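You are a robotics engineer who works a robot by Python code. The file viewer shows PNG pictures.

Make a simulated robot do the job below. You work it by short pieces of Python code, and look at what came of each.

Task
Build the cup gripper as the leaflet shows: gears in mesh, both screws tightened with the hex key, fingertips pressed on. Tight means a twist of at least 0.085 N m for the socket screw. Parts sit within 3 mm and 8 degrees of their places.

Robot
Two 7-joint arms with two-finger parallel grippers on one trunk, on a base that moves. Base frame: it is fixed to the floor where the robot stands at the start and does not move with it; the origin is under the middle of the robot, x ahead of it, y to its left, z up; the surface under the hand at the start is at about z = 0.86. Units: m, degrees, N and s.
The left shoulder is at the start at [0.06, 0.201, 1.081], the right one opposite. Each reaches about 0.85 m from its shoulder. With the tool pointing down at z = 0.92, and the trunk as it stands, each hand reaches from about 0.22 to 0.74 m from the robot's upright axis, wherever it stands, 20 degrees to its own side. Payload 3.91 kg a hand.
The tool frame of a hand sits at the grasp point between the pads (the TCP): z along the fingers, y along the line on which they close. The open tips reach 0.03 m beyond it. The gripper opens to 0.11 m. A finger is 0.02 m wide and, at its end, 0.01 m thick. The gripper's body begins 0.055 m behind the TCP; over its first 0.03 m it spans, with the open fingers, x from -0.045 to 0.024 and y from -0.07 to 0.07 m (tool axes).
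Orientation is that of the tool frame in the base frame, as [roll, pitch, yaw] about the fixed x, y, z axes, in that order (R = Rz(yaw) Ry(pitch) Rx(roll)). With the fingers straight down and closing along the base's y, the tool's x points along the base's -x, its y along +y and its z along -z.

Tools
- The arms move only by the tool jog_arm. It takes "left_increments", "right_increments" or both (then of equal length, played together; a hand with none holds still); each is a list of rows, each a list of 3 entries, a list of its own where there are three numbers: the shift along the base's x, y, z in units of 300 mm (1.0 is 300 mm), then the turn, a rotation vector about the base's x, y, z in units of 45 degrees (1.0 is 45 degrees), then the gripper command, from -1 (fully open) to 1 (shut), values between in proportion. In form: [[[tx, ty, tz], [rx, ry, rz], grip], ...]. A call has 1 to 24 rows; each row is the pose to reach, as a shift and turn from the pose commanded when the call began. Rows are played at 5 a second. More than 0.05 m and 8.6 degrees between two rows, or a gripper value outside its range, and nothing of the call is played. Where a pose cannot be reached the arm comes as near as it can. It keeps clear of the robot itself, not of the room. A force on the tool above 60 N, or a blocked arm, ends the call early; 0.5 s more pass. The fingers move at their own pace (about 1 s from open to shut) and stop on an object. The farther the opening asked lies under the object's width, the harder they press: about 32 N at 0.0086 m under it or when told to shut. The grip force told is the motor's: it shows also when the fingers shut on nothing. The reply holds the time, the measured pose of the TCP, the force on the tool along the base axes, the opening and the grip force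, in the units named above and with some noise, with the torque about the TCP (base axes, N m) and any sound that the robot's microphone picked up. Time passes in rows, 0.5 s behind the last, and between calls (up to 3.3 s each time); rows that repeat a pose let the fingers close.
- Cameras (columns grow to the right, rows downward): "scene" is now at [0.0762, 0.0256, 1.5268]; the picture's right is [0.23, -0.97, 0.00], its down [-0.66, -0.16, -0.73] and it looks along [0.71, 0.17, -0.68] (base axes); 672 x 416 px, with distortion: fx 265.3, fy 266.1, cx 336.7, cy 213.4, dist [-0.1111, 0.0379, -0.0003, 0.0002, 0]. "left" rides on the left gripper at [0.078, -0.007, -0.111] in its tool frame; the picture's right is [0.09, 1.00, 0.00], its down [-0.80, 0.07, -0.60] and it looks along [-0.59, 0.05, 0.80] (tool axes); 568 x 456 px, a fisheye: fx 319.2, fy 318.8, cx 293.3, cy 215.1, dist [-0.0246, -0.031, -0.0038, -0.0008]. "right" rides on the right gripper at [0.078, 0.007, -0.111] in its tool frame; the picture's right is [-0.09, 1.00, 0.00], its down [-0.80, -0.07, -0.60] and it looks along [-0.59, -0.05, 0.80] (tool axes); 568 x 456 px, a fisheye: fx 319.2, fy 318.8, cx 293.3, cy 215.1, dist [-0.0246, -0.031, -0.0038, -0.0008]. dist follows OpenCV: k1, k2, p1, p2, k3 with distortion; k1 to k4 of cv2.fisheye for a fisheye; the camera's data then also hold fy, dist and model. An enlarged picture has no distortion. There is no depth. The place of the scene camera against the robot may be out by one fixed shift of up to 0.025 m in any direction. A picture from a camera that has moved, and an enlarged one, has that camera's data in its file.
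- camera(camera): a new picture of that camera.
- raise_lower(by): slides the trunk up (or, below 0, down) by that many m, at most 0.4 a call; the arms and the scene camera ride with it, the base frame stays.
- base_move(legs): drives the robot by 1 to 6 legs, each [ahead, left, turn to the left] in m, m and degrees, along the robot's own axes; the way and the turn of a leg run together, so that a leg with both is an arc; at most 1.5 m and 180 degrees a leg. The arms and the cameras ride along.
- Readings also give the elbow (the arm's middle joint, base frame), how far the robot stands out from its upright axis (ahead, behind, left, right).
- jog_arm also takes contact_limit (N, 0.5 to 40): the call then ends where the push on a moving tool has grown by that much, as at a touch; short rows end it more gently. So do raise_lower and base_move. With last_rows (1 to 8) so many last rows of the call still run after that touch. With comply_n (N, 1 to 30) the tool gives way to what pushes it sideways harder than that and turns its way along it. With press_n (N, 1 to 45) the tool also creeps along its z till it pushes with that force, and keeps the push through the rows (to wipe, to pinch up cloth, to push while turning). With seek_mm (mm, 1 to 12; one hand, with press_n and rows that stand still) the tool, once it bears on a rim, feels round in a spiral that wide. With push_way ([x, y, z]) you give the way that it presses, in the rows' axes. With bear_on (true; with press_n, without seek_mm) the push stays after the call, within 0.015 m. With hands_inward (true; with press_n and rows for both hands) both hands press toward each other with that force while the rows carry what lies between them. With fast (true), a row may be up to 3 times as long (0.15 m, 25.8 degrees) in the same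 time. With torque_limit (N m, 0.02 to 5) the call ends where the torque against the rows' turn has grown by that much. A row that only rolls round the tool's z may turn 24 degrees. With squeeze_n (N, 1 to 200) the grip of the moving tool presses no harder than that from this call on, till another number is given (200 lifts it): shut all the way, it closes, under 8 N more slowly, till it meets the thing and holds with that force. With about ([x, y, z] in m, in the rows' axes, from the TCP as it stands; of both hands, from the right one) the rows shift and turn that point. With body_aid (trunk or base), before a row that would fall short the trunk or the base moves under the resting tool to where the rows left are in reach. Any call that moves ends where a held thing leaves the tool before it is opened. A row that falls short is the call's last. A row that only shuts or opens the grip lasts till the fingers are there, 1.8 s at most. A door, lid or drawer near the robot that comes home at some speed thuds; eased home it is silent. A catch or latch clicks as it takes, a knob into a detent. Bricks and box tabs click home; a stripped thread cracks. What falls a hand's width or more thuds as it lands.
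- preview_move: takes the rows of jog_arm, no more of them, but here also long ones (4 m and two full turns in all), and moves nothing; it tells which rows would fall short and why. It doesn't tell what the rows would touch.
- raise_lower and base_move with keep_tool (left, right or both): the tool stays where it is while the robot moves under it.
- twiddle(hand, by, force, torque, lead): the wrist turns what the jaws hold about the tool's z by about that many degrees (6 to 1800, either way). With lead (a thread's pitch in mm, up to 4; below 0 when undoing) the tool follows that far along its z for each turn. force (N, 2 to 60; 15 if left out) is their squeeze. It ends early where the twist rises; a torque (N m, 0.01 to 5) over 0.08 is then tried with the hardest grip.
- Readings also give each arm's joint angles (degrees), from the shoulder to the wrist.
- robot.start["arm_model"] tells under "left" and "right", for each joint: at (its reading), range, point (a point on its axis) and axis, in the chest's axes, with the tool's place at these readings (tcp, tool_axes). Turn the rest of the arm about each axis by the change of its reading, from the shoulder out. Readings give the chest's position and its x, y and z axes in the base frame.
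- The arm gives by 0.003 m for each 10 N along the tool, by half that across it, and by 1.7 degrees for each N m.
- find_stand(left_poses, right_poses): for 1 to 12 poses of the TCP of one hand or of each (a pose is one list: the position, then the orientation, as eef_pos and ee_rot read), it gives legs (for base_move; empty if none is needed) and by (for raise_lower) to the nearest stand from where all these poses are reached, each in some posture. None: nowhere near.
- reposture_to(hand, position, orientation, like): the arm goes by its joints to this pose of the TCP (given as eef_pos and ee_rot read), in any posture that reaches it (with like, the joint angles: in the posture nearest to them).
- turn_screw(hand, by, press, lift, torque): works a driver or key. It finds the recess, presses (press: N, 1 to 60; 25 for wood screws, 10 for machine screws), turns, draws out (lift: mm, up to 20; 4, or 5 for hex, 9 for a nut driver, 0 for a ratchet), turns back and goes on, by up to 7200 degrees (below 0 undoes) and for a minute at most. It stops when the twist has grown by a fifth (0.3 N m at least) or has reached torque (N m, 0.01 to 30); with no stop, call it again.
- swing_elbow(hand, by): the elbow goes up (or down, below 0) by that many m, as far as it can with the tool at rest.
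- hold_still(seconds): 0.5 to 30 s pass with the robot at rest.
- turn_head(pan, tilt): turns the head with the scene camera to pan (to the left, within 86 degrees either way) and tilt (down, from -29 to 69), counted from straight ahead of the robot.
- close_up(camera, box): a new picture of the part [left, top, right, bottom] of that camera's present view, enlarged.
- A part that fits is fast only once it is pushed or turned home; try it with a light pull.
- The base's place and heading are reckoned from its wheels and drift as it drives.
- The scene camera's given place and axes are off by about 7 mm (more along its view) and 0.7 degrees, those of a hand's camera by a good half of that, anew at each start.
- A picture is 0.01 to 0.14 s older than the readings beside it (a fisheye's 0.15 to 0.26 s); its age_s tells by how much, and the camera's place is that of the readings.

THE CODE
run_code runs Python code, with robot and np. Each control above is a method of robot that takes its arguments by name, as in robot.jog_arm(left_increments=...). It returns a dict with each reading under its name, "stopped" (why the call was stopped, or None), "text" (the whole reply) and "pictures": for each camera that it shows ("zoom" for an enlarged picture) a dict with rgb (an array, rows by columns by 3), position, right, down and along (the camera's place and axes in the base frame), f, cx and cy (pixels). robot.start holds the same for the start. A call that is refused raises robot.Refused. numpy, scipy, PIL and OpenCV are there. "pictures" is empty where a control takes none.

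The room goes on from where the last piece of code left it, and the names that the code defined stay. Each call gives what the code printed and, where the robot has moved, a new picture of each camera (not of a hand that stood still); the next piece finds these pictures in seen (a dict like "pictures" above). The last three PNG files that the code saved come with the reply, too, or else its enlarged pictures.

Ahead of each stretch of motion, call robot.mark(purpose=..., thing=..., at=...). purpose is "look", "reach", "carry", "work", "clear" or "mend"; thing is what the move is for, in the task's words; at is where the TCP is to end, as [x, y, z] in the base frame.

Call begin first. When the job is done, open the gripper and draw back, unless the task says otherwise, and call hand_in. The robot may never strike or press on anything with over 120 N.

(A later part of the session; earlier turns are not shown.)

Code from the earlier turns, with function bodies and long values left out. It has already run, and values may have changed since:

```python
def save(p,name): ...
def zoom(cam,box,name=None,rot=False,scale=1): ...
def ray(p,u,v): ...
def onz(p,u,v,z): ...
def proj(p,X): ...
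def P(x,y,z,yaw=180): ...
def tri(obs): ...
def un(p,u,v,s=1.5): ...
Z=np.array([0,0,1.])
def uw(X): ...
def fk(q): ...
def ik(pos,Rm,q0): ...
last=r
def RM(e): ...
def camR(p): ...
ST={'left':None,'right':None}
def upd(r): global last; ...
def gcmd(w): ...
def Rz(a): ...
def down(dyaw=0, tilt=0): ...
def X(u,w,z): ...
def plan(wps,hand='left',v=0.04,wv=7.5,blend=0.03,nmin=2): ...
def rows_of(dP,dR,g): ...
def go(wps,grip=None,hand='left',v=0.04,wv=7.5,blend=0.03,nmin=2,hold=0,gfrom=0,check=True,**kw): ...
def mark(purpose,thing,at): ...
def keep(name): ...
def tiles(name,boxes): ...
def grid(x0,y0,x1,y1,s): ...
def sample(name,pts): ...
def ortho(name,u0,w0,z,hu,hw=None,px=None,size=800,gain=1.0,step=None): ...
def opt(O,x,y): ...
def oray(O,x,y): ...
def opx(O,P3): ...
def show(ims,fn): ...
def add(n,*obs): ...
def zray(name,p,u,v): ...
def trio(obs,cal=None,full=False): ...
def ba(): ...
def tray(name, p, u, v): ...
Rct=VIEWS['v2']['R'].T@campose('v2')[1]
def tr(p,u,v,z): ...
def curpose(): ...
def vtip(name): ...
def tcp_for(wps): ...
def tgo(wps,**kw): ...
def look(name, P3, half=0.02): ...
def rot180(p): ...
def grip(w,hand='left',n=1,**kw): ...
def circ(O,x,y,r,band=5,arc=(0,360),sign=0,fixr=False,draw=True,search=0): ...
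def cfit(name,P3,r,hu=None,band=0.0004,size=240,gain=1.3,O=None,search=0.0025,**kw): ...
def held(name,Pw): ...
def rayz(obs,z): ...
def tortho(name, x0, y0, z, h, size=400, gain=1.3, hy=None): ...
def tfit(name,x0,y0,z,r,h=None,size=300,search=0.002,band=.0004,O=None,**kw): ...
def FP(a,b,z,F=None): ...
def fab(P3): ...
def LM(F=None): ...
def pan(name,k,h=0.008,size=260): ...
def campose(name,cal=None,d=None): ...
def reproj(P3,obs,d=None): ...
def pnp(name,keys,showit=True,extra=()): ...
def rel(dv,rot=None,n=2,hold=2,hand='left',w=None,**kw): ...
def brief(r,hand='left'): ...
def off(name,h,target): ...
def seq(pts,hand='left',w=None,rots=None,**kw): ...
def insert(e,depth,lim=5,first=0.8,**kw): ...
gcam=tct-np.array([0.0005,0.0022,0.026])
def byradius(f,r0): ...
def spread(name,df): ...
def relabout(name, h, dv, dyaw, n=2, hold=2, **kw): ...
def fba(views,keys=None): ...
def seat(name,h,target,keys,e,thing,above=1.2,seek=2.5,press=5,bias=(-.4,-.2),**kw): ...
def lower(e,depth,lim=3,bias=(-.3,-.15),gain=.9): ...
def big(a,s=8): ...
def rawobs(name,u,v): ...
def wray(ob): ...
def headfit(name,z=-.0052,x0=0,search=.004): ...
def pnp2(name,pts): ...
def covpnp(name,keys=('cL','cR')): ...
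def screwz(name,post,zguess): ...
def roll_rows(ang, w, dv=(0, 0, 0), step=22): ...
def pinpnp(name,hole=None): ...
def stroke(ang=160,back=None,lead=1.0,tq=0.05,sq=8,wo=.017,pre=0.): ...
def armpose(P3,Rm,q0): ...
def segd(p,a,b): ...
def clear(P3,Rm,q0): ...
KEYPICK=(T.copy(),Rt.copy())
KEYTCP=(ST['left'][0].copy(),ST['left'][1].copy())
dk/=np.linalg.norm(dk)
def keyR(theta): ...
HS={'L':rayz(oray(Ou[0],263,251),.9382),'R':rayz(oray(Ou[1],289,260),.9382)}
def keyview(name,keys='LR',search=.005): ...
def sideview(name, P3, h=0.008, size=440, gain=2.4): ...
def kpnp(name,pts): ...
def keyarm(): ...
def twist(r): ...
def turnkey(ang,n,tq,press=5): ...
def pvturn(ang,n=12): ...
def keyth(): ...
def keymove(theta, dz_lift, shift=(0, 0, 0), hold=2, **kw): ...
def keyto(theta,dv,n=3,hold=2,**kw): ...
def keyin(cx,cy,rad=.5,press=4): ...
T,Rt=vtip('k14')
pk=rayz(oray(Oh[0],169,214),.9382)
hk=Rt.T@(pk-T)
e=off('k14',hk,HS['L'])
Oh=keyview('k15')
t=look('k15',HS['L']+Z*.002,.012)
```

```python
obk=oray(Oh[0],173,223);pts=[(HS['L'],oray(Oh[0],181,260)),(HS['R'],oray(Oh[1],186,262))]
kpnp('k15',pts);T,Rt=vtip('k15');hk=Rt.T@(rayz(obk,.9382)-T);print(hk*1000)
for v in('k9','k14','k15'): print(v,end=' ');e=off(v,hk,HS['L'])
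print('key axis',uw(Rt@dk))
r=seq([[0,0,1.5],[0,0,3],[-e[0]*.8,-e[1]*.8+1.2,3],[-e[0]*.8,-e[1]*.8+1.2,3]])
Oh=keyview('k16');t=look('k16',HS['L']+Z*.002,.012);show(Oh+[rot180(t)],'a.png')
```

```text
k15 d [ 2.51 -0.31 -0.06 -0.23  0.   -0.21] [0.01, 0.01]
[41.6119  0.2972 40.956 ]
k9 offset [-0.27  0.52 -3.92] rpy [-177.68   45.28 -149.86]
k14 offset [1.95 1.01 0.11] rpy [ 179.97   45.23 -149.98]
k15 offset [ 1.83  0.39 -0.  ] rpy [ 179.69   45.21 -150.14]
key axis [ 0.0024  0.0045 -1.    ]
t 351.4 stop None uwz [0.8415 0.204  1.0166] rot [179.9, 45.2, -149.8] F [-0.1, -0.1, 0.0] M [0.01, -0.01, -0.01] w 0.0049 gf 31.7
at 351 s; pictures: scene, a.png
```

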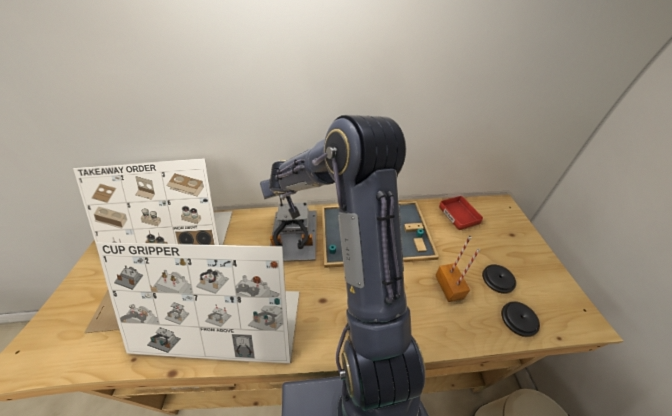

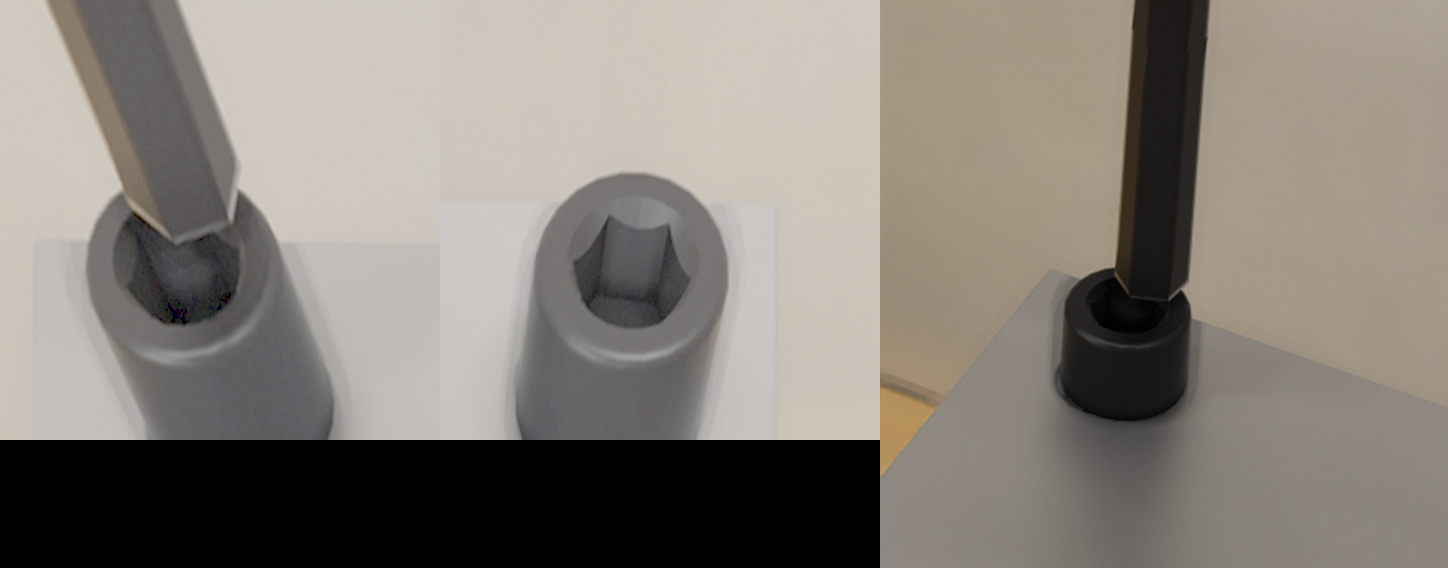

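```python
def keytip(ob):
    d=Rct@np.r_[ob[1],1];d/=np.linalg.norm(d);return gcam+d*KD
KD=np.linalg.norm(hk-gcam)
obk=oray(Oh[0],183,186);pts=[(HS['L'],oray(Oh[0],177,258)),(HS['R'],oray(Oh[1],195,261))]
kpnp('k16',pts);hk=keytip(obk);print(hk*1000);e=off('k16',hk,HS['L'])
r=seq([[-e[0]*.9,-e[1]*.9,0]]*2)
Oh=keyview('k17');show(Oh,'a.png')
```

```text
k16 d [ 3.46  0.15 -0.92 -0.25  0.   -0.21] [0.01, 0.01]
[41.7043  0.3759 40.9685]
offset [ 1.74 -1.03  1.37] rpy [-179.84   45.08 -150.03]
t 351.9 stop None uwz [0.8399 0.2062 1.0165] rot [179.9, 45.2, -149.8] F [-0.3, -0.3, 0.1] M [0.01, -0.01, -0.03] w 0.0049 gf 32.3
at 352 s; pictures: scene, a.png
```

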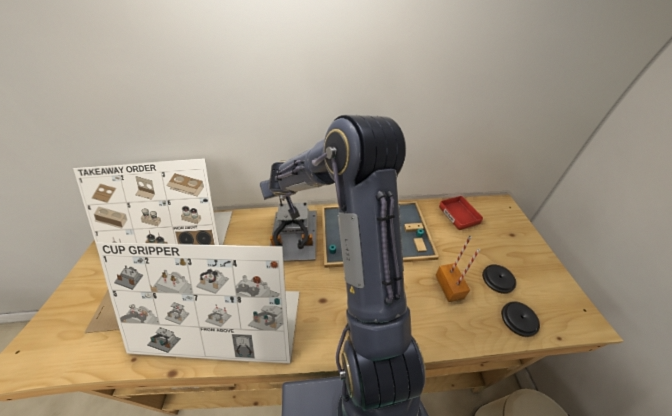

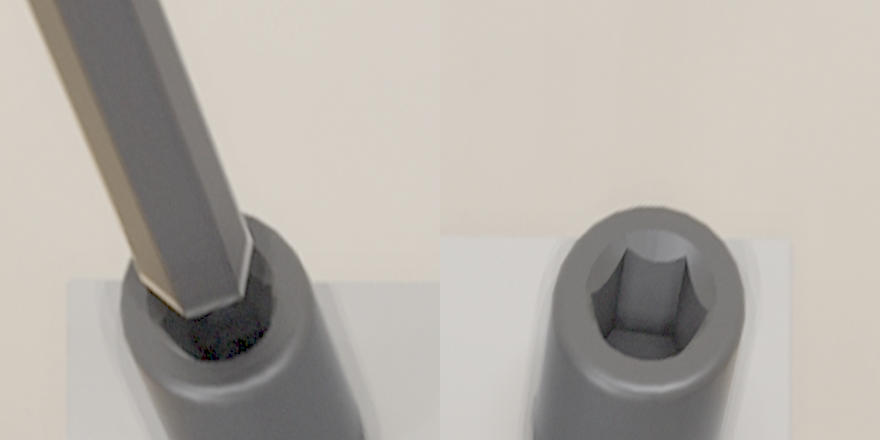

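```python
kpnp('k17',[(HS['L'],oray(Oh[0],211,294)),(HS['R'],oray(Oh[1],211,294))]);e=off('k17',hk,HS['L'])
r=keyin(-e[0]*.5,-e[1]*.5,rad=.7)
Oh=keyview('k18');show(Oh,'a.png')
```

```text
k17 d [ 3.45  1.04  0.11 -0.16 -0.03 -0.19] [0.01, 0.01]
offset [-0.03  0.21  1.26] rpy [-179.93   45.03 -150.08]
t 353.9 stop None uwz [0.839  0.2056 1.0122] rot [-179.9, 45.6, -149.7] F [1.5, 0.1, 3.2] M [0.06, -0.14, -0.01] w 0.0049 gf 32.5
at 354 s; pictures: scene, left, a.png
```

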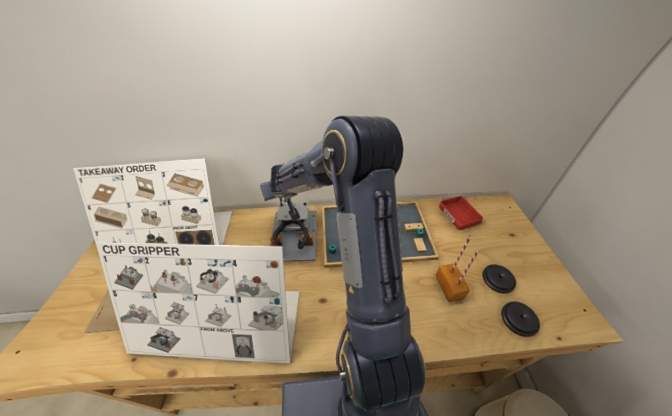

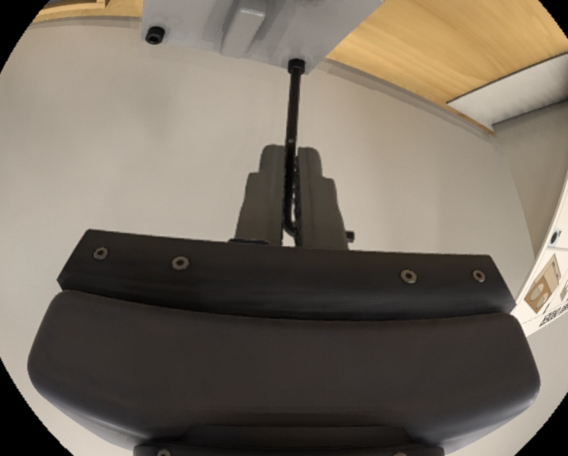

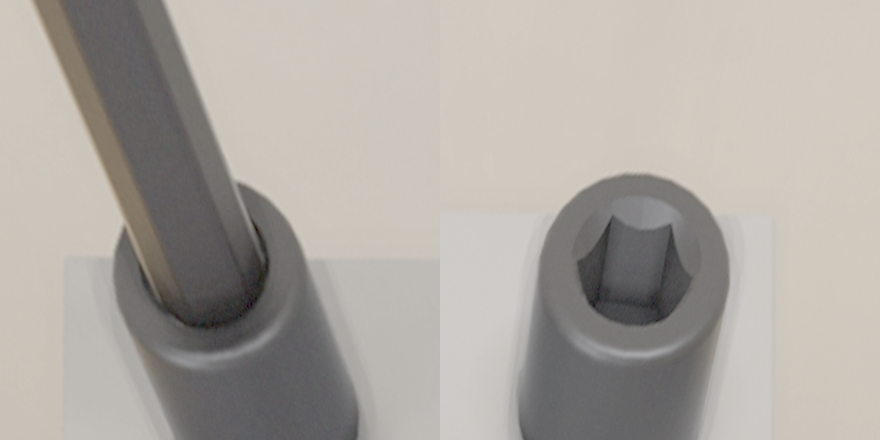

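```python
kpnp('k18',[(HS['L'],oray(Oh[0],205,260)),(HS['R'],oray(Oh[1],197,260))]);e=off('k18',hk,HS['L'])
r=turnkey(24,18,0.11,press=8)
if not r['stopped']: r=turnkey(22,16,0.11,press=8)
print('theta',keyth())
r2=upd(robot.hold_still(seconds=1.0));twist(r2)
t=look('k19',HS['L']+Z*.002,.012);T,Rt=vtip('k19');t2=look('k19',T,.03);show([rot180(t),rot180(t2)],'a.png')
```

```text
k18 d [ 1.31  0.03  0.73 -0.17  0.02 -0.19] [0.01, 0.01]
offset [-0.61  0.4  -3.59] rpy [-179.83   45.31 -149.85]
t 358.2 stop None uwz [0.839  0.214  1.0105] rot [179.8, 45.7, -173.9] F [0.9, 0.6, 7.7] M [-0.03, -0.26, 0.0] w 0.0049 gf 32.0
   F [0.9 0.6 7.7] M [-0.03 -0.26  0.  ] about the tip [-0.099 -0.033 -0.01 ]
t 361.7 stop None uwz [0.8409 0.2216 1.0106] rot [-179.7, 45.6, 164.5] F [-0.3, -0.9, 7.2] M [-0.13, -0.16, -0.01] w 0.0049 gf 32.1
   F [-0.3 -0.9  7.2] M [-0.13 -0.16 -0.01] about the tip [-0.02  -0.043  0.009]
theta -26.338176880258512
   F [ 1.3 -1.4  7.6] M [-0.11 -0.17 -0.01] about the tip [0.04  0.082 0.011]
at 363 s; pictures: scene, left, a.png
```

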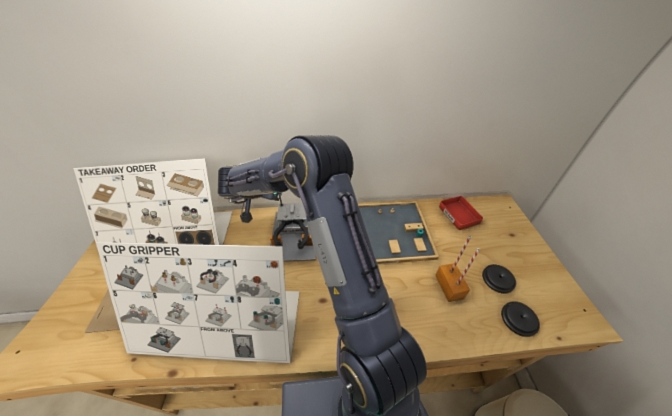

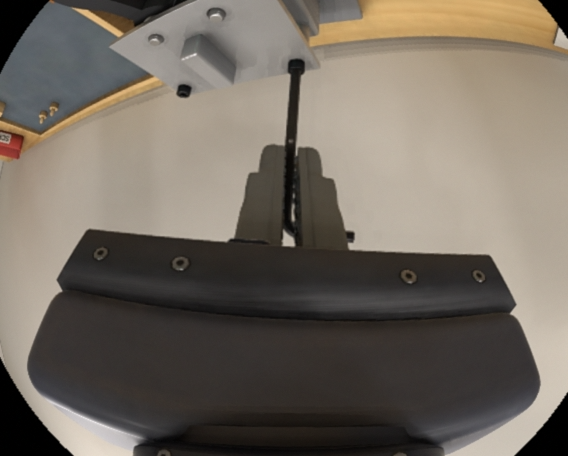

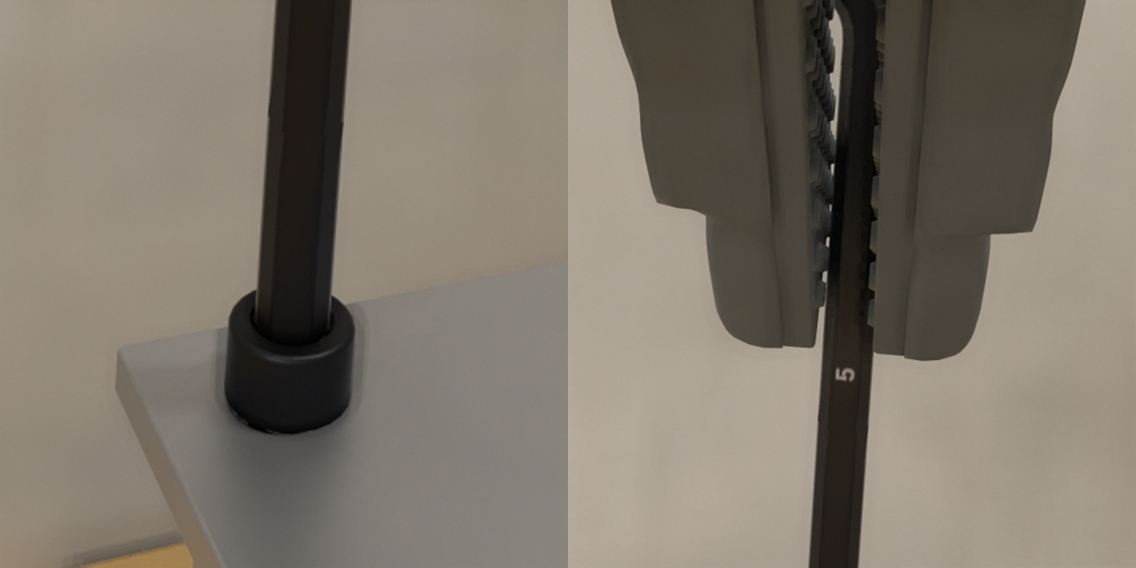

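```python
r=turnkey(10,7,0.11,press=8)
th0=keyth();print('theta',th0)
if not r['stopped']:
    r=keymove(th0+61,.0085,shift=(-1.5,-1,0))
    Oh=keyview('k20');t=look('k20',HS['L']+Z*.002,.012);show(Oh+[rot180(t)],'a.png')
```

```text
t 364.5 stop None uwz [0.8418 0.2235 1.0117] rot [179.5, 45.9, 153.9] F [1.4, -1.5, 6.8] M [-0.14, -0.22, 0.0] w 0.0049 gf 32.5
   F [ 1.4 -1.5  6.8] M [-0.14 -0.22  0.  ] about the tip [0.035 0.02  0.017]
theta -36.35663089745673
t 367.9 stop None uwz [0.8421 0.2056 1.0165] rot [-179.4, 44.5, -144.5] F [-0.3, 0.8, 0.1] M [-0.04, 0.03, 0.01] w 0.0049 gf 32.2
at 368 s; pictures: scene, left, a.png
```

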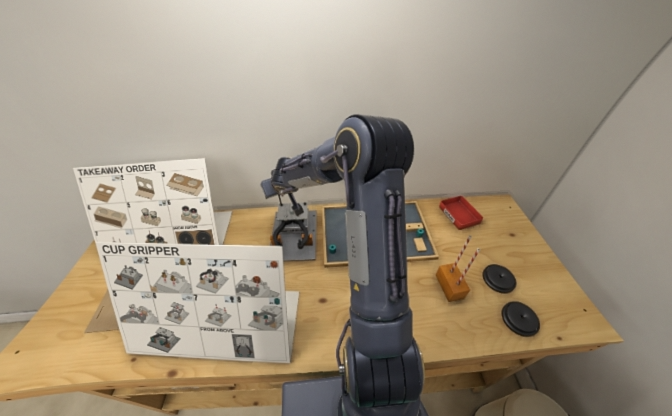

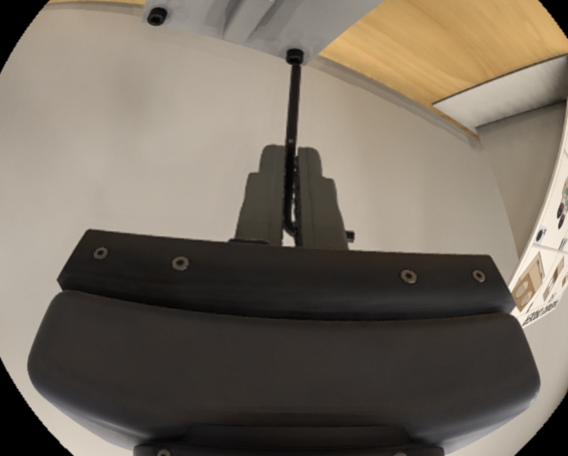

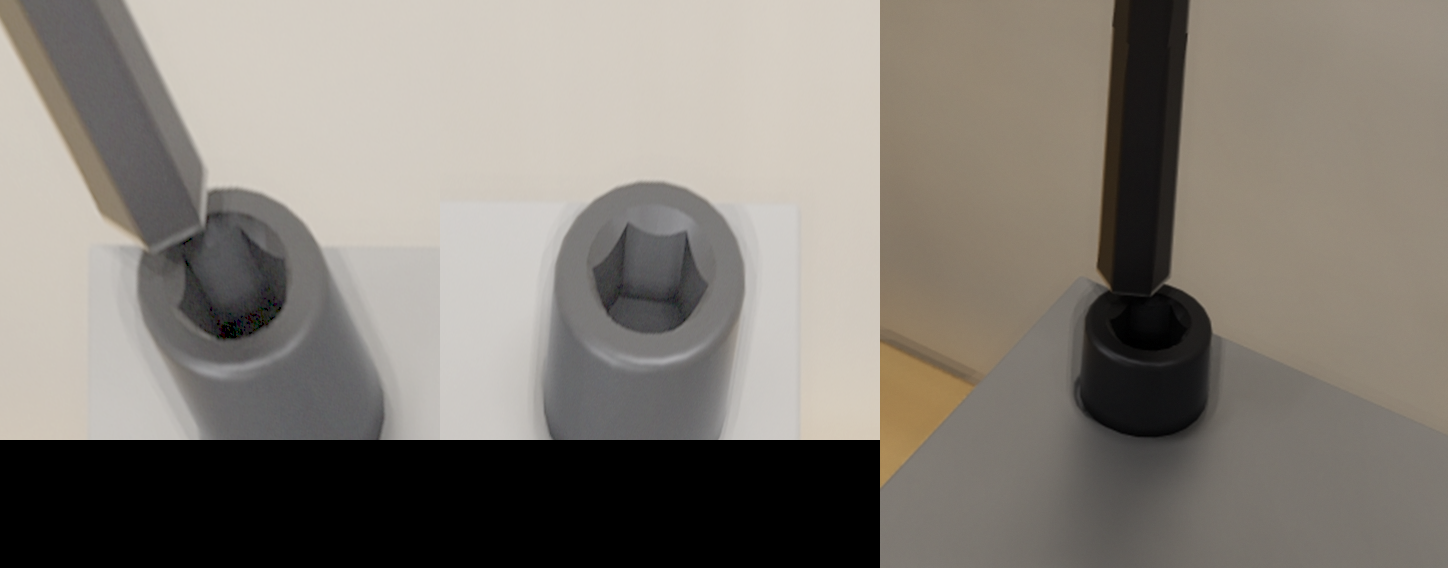

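```python
obk=oray(Oh[0],153,191);pts=[(HS['L'],oray(Oh[0],224,273)),(HS['R'],oray(Oh[1],211,268))]
kpnp('k20',pts);hk=keytip(obk);print(hk*1000);e=off('k20',hk,HS['L'])
r=seq([[-e[0]*.85,-e[1]*.85,-max(0,e[2]-1.5)]]*2)
z0=ST['left'][0][2]
r=keyin(0,0,rad=.7)
Oh=keyview('k21');show(Oh,'a.png');print((ST['left'][0][2]-z0)*1000)
```

```text
k20 d [ 1.29  0.68  1.04 -0.09  0.01 -0.24] [0.01, 0.01]
[41.3914 -0.0484 40.9315]
offset [1.41 2.2  2.19] rpy [-179.47   44.31 -144.73]
t 368.5 stop None uwz [0.8415 0.207  1.0159] rot [-179.5, 44.7, -144.6] F [-0.3, -0.2, 0.1] M [0.0, 0.01, -0.03] w 0.0049 gf 32.2
t 370.5 stop None uwz [0.8405 0.2046 1.0104] rot [-179.4, 44.8, -144.3] F [-0.9, -0.8, 4.2] M [-0.01, -0.04, -0.03] w 0.0049 gf 31.6
-5.50000000000006
at 371 s; pictures: scene, left, a.png
```

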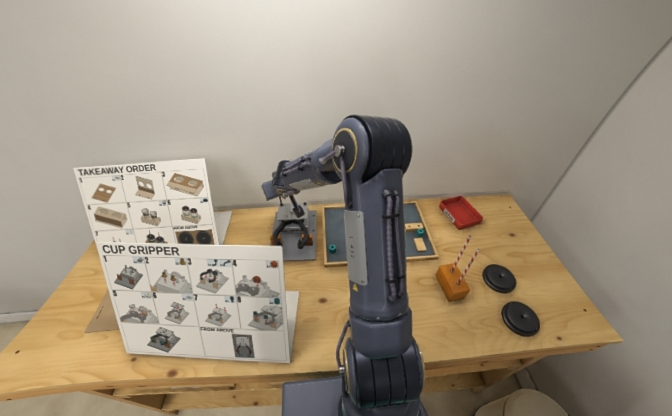

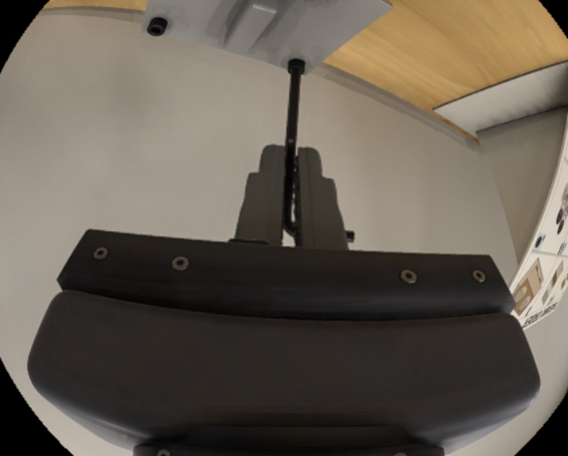

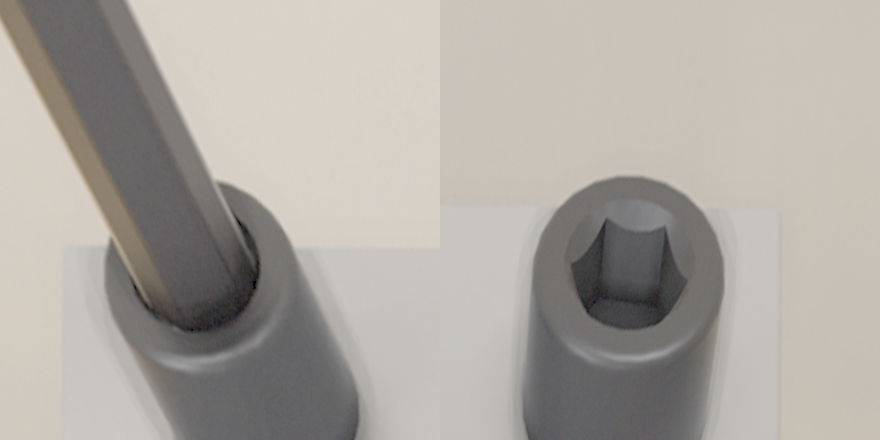

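```python
for a,n in((31,22),(30,22)):
    r=turnkey(a,n,0.11,press=8)
    if r['stopped']: break
print('theta',keyth())
r2=upd(robot.hold_still(seconds=1.0));twist(r2)
t=look('k22',HS['L']+Z*.002,.012);T,Rt=vtip('k22');t2=look('k22',T,.03);show([rot180(t),rot180(t2)],'a.png')
```

```text
t 375.3 stop None uwz [0.839  0.2158 1.0115] rot [-178.9, 44.7, -174.9] F [0.1, -1.3, 7.2] M [-0.16, -0.06, -0.04] w 0.0049 gf 32.4
   F [ 0.1 -1.3  7.2] M [-0.16 -0.06 -0.04] about the tip [-0.059  0.086 -0.015]
t 380.0 stop None uwz [0.8453 0.2244 1.0103] rot [-179.3, 44.8, 155.2] F [0.5, -1.7, 8.6] M [-0.2, -0.04, -0.03] w 0.0045 gf 32.0
   F [ 0.5 -1.7  8.6] M [-0.2  -0.04 -0.03] about the tip [ 0.012  0.147 -0.005]
theta -35.85398485843841
   F [-0.7 -0.9  8.7] M [-0.18 -0.16 -0.08] about the tip [-0.028 -0.062 -0.058]
at 381 s; pictures: scene, left, a.png
```

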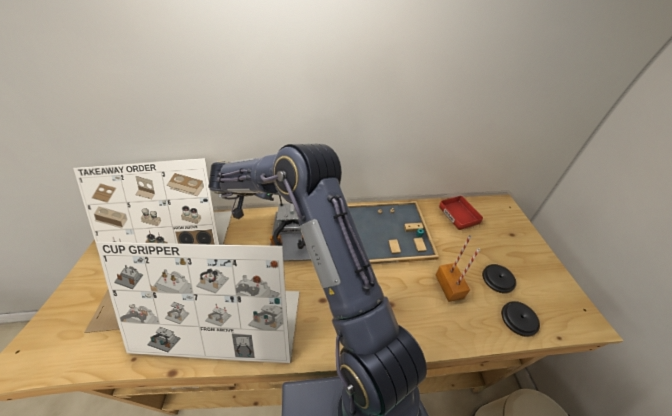

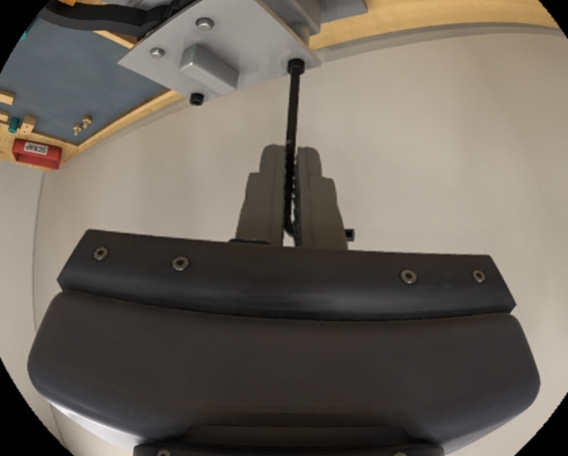

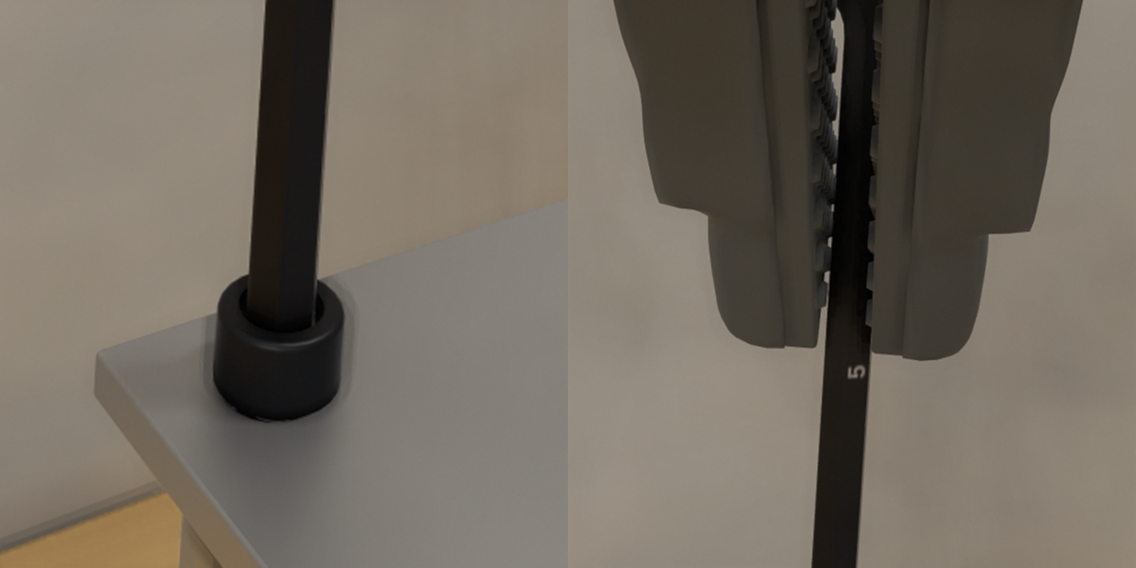

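```python
def twistavg(n=4):
    ts=[]
    for i in range(n):
        r=upd(robot.hold_still(seconds=0.5));F=np.array(r['left_wrist_force']);M=np.array(r['left_moment']);ts.append((M-np.cross(keyarm(),F))[2])
    print('twist',np.round(ts,3),'mean',round(float(np.mean(ts)),3),'F',F);return np.mean(ts)
t0_=twistavg(4);pvturn(20,6);print(last['left_joint angles'])
```

```text
twist [ 0.002 -0.036 -0.026 -0.007] mean -0.017 F [-0.3 -1.7  9.5]
every row is in reach
[119.4, 34.5, -16.5, 67.5, 73.2, 72.1, -106.3]
at 383 s; pictures: scene
```

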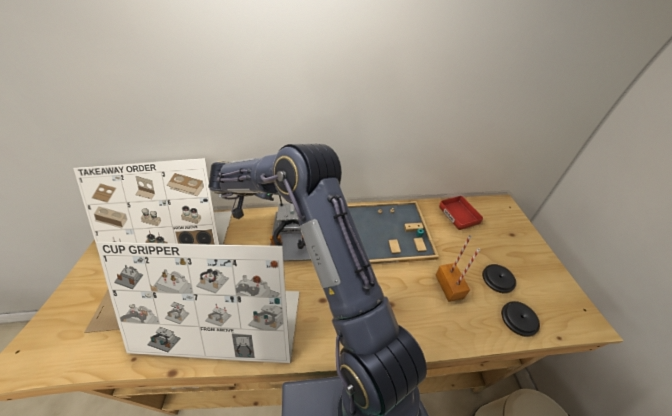

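```python
r=turnkey(9,14,0.15,press=8);print('theta',keyth())
tw=twistavg(4)
t=look('k23',HS['L']+Z*.002,.012);T,Rt=vtip('k23');t2=look('k23',T,.03);show([rot180(t),rot180(t2)],'a.png')
```

```text
t 386.1 stop None uwz [0.8469 0.226  1.01  ] rot [-179.3, 44.8, 145.7] F [-0.2, -2.7, 7.2] M [-0.23, -0.1, 0.01] w 0.0045 gf 32.0
   F [-0.2 -2.7  7.2] M [-0.23 -0.1   0.01] about the tip [ 0.068 -0.005  0.054]
theta -45.451047575434636
twist [0.032 0.031 0.022 0.046] mean 0.033 F [-0.7 -1.8  7.4]
at 388 s; pictures: scene, left, a.png
```

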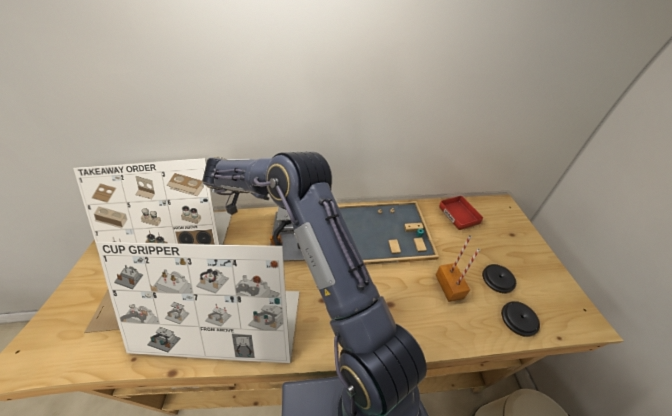

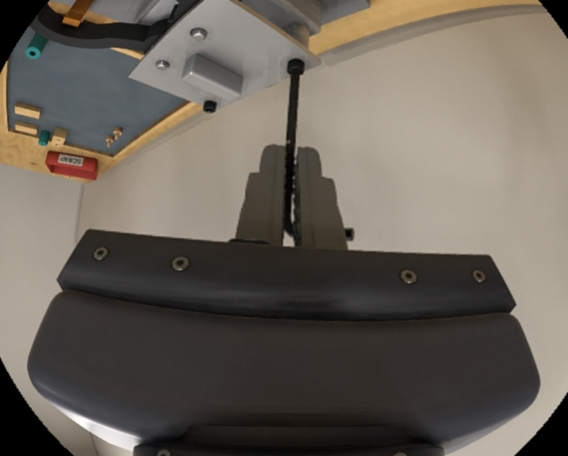

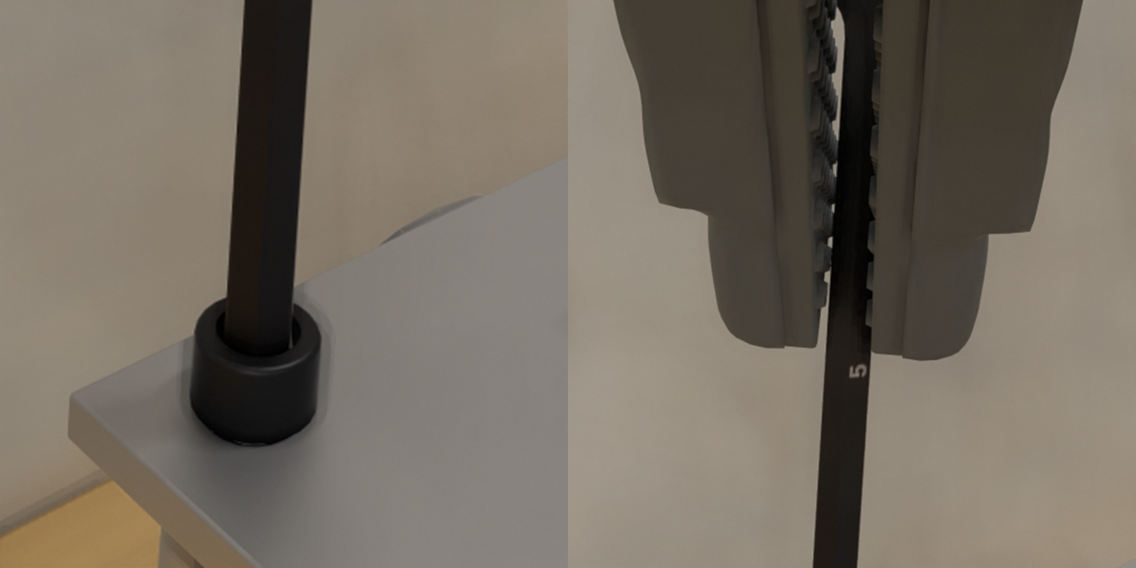

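```python
import inspect
from PIL import Image
p=robot.camera(camera='left')['pictures']['left'];s=robot.camera(camera='scene')['pictures']['scene']
Image.fromarray(p['rgb']).resize((1136,912),Image.LANCZOS).save('a.png')
Image.fromarray(s['rgb']).resize((1344,832),Image.LANCZOS).save('b.png')
print(keyth(), KEYPICK, KEYTCP)
```

```text
-45.5059051935986 (array([ 0.705 , -0.0698,  0.8811]), array([[-0.1254,  0.9838, -0.128 ],
       [ 0.6959,  0.1792,  0.6955],
       [ 0.7071, -0.0019, -0.7071]])) (array([ 0.7084, -0.0917,  0.8993]), array([[-0.1269,  0.9839, -0.126 ],
       [ 0.6981,  0.1788,  0.6933],
       [ 0.7046, -0.    , -0.7096]]))
at 388 s; pictures: a.png, b.png
```

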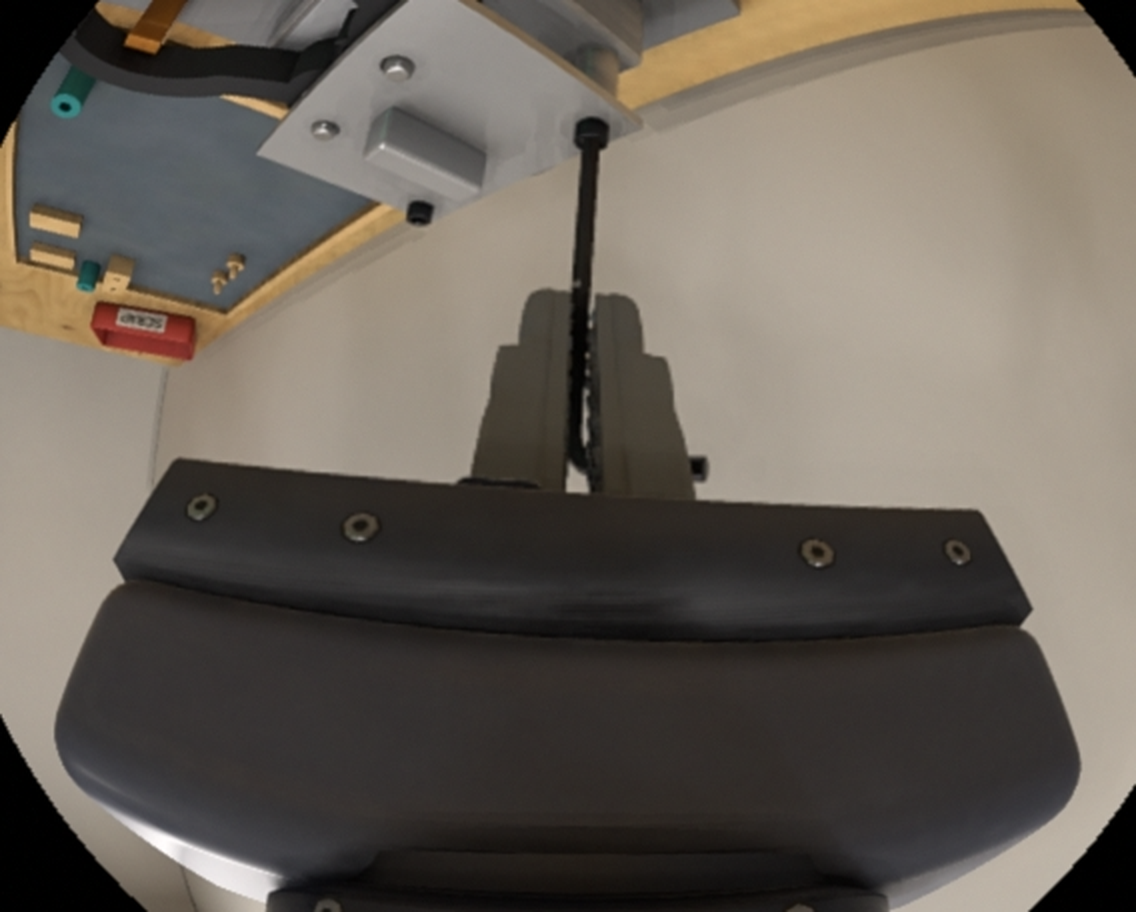

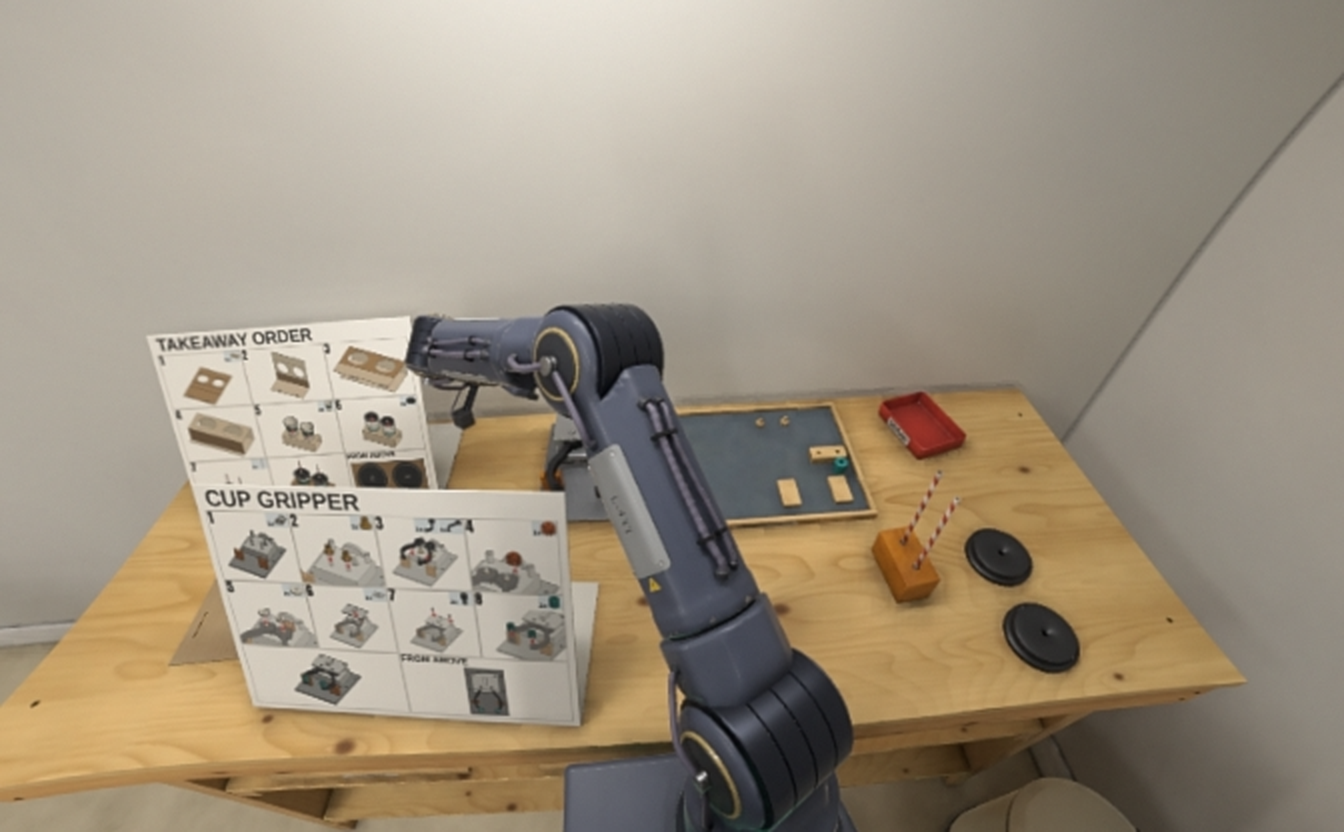

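```python
z1=zoom('left',[220,130,370,260]);im=(255*(z1['rgb']/255.)**(1/1.8)).astype(np.uint8);Image.fromarray(im).save('a.png')
z2=zoom('left',[270,40,322,92]);im=(255*(z2['rgb']/255.)**(1/2.2)).astype(np.uint8);Image.fromarray(im).save('b.png')
print(last['text'])
```

```text
t: 388.1
left_eef_pos: [0.7903, 0.3793, 1.01]
left_ee_rot: [-179.4, 44.9, 145.4]
left_wrist_force: [-0.7, -1.8, 7.4]
left_mean force: [-0.71, -2.49, 6.94]
left_moment: [-0.27, -0.1, 0.01]
left_grip_width: 0.0045
left_gripper_force: 31.9
left_joint angles: [121.2, 38.7, -15.8, 58.8, 70.2, 79.9, -108.1]
left_elbow: [0.5257, 0.207, 1.2651]
right_eef_pos: [0.1209, -0.3155, 1.1328]
right_ee_rot: [-179.9, -0.1, 102.5]
right_wrist_force: [-0.6, 0.0, 0.4]
right_mean force: [-0.08, 0.12, 0.21]
right_moment: [-0.01, -0.03, -0.01]
right_grip_width: 0.11
right_gripper_force: 0.1
right_joint angles: [-38.7, 18.1, -3.0, 96.6, -15.6, 77.8, 40.8]
right_elbow: [-0.1245, -0.131, 1.4016]
trunk travel left (down, up): [-0.524, 0.066]
robot x, y, heading: [0.0904, 0.0567, -77.6]
stands out: [0.426, 0.327, 0.782, 0.318]
chest position: [0.0871, 0.0588, 1.0795]
chest axes: [[0.2165, -0.9763, -0.0004], [0.9763, 0.2165, -0.0008], [0.0008, -0.0002, 1.0]]
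head pan, tilt: [83.9, 44.9]
at 388 s; pictures: a.png, b.png
```

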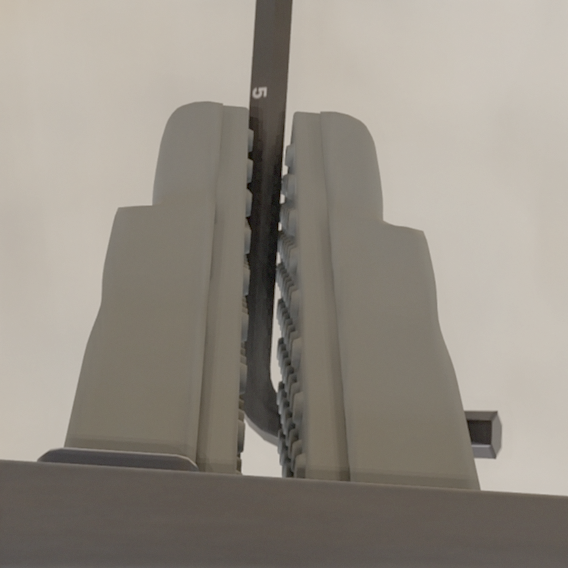

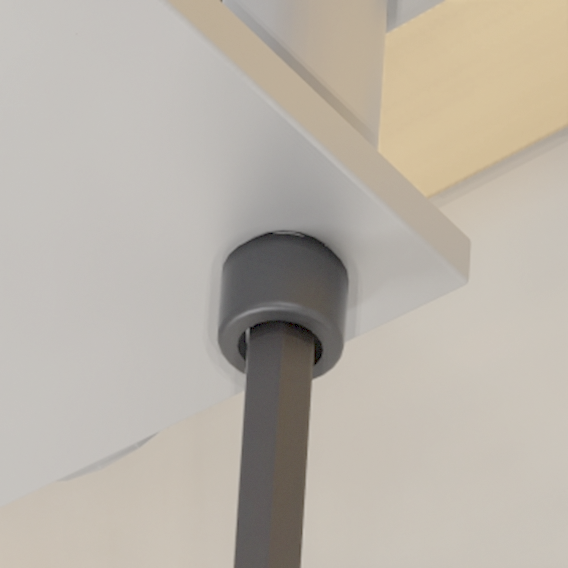

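```python
T,Rt=curpose();p0=T+Rt@hk;R1=keyR(17.)
mark('work','hex key, left screw',p0+Z*.0085-R1@(hk+np.array([.0008,0,.029])))
r=keymove(17.,.0085,shift=(-1.5,-1,0))
print(keyth())
Oh=keyview('k20');show(Oh,'a.png')
z1=zoom('left',[220,130,370,260]);im=(255*(z1['rgb']/255.)**(1/1.8)).astype(np.uint8);Image.fromarray(im).save('b.png')
```

```text
t 391.2 stop None uwz [0.8422 0.2107 1.0156] rot [179.9, 44.6, -152.3] F [0.1, 0.8, 0.2] M [-0.01, 0.0, 0.01] w 0.0045 gf 32.6
17.192454711101124
at 391 s; pictures: scene, left, a.png, b.png
```

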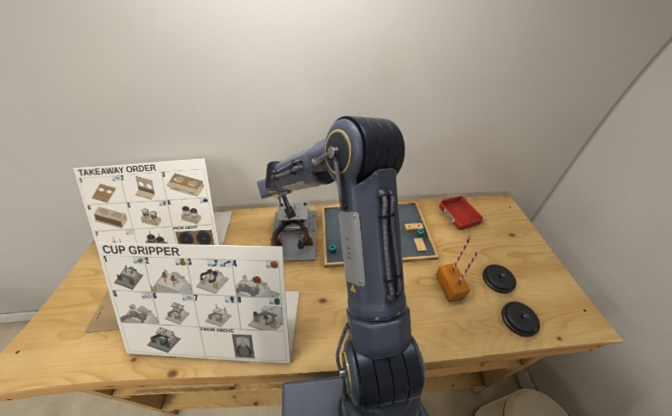

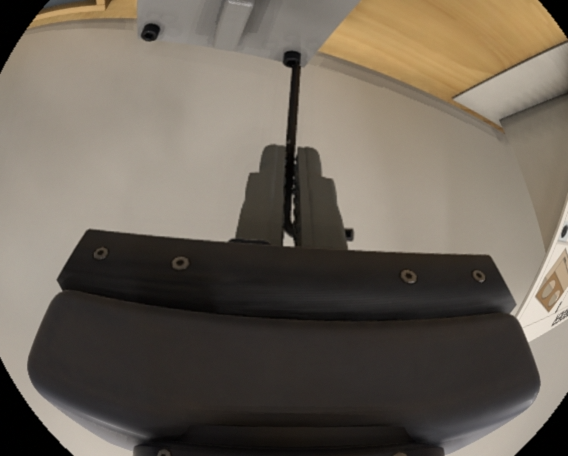

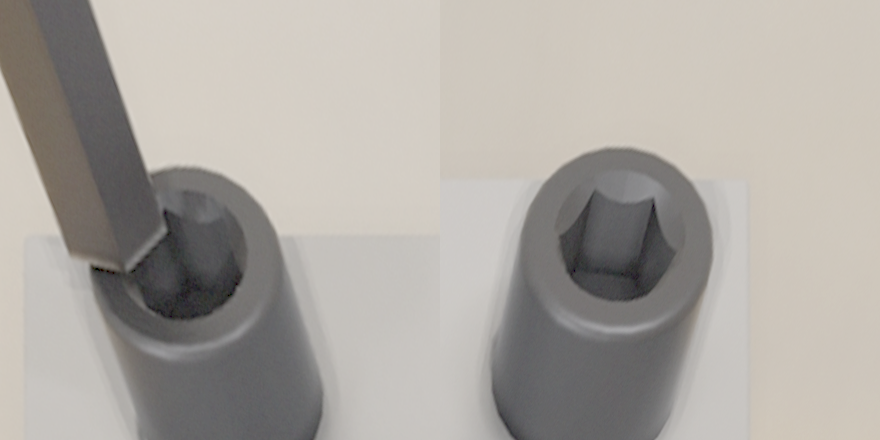

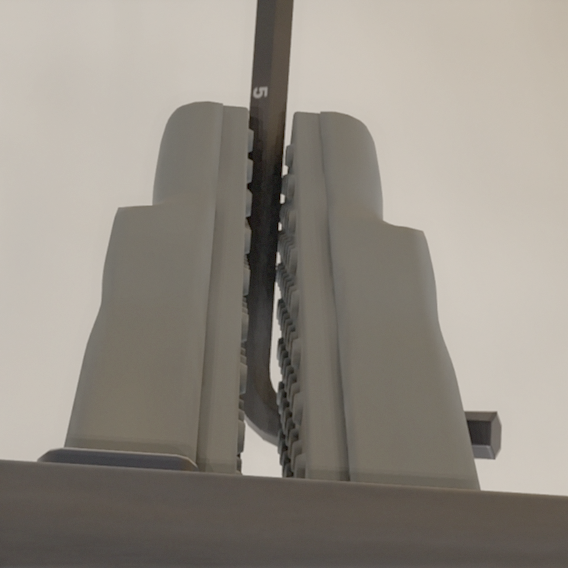

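```python
import cv2
def big(O,x0,y0,x1,y1,k=3,fn='a.png'):
    im=O['im'][y0:y1,x0:x1].astype(float);lo,hi=np.percentile(im,1),np.percentile(im,70)
    im=np.clip((im-lo)/(hi-lo)*220,0,255).astype(np.uint8)
    im=cv2.resize(im,None,fx=k,fy=k,interpolation=cv2.INTER_CUBIC)
    for x in range((x0+19)//20*20,x1,20): cv2.line(im,(int((x-x0+.5)*k),0),(int((x-x0+.5)*k),8),(255,0,0),1);cv2.putText(im,str(x),(int((x-x0)*k)-10,20),0,.35,(255,0,0),1)
    for y in range((y0+19)//20*20,y1,20): cv2.line(im,(0,int((y-y0+.5)*k)),(8,int((y-y0+.5)*k)),(255,0,0),1);cv2.putText(im,str(y),(10,int((y-y0)*k)+4),0,.35,(255,0,0),1)
    Image.fromarray(im).save(fn)
big(Oh[0],40,140,320,400)
big(Oh[1],40,120,320,380,fn='b.png')
```

```text
at 391 s; pictures: a.png, b.png
```

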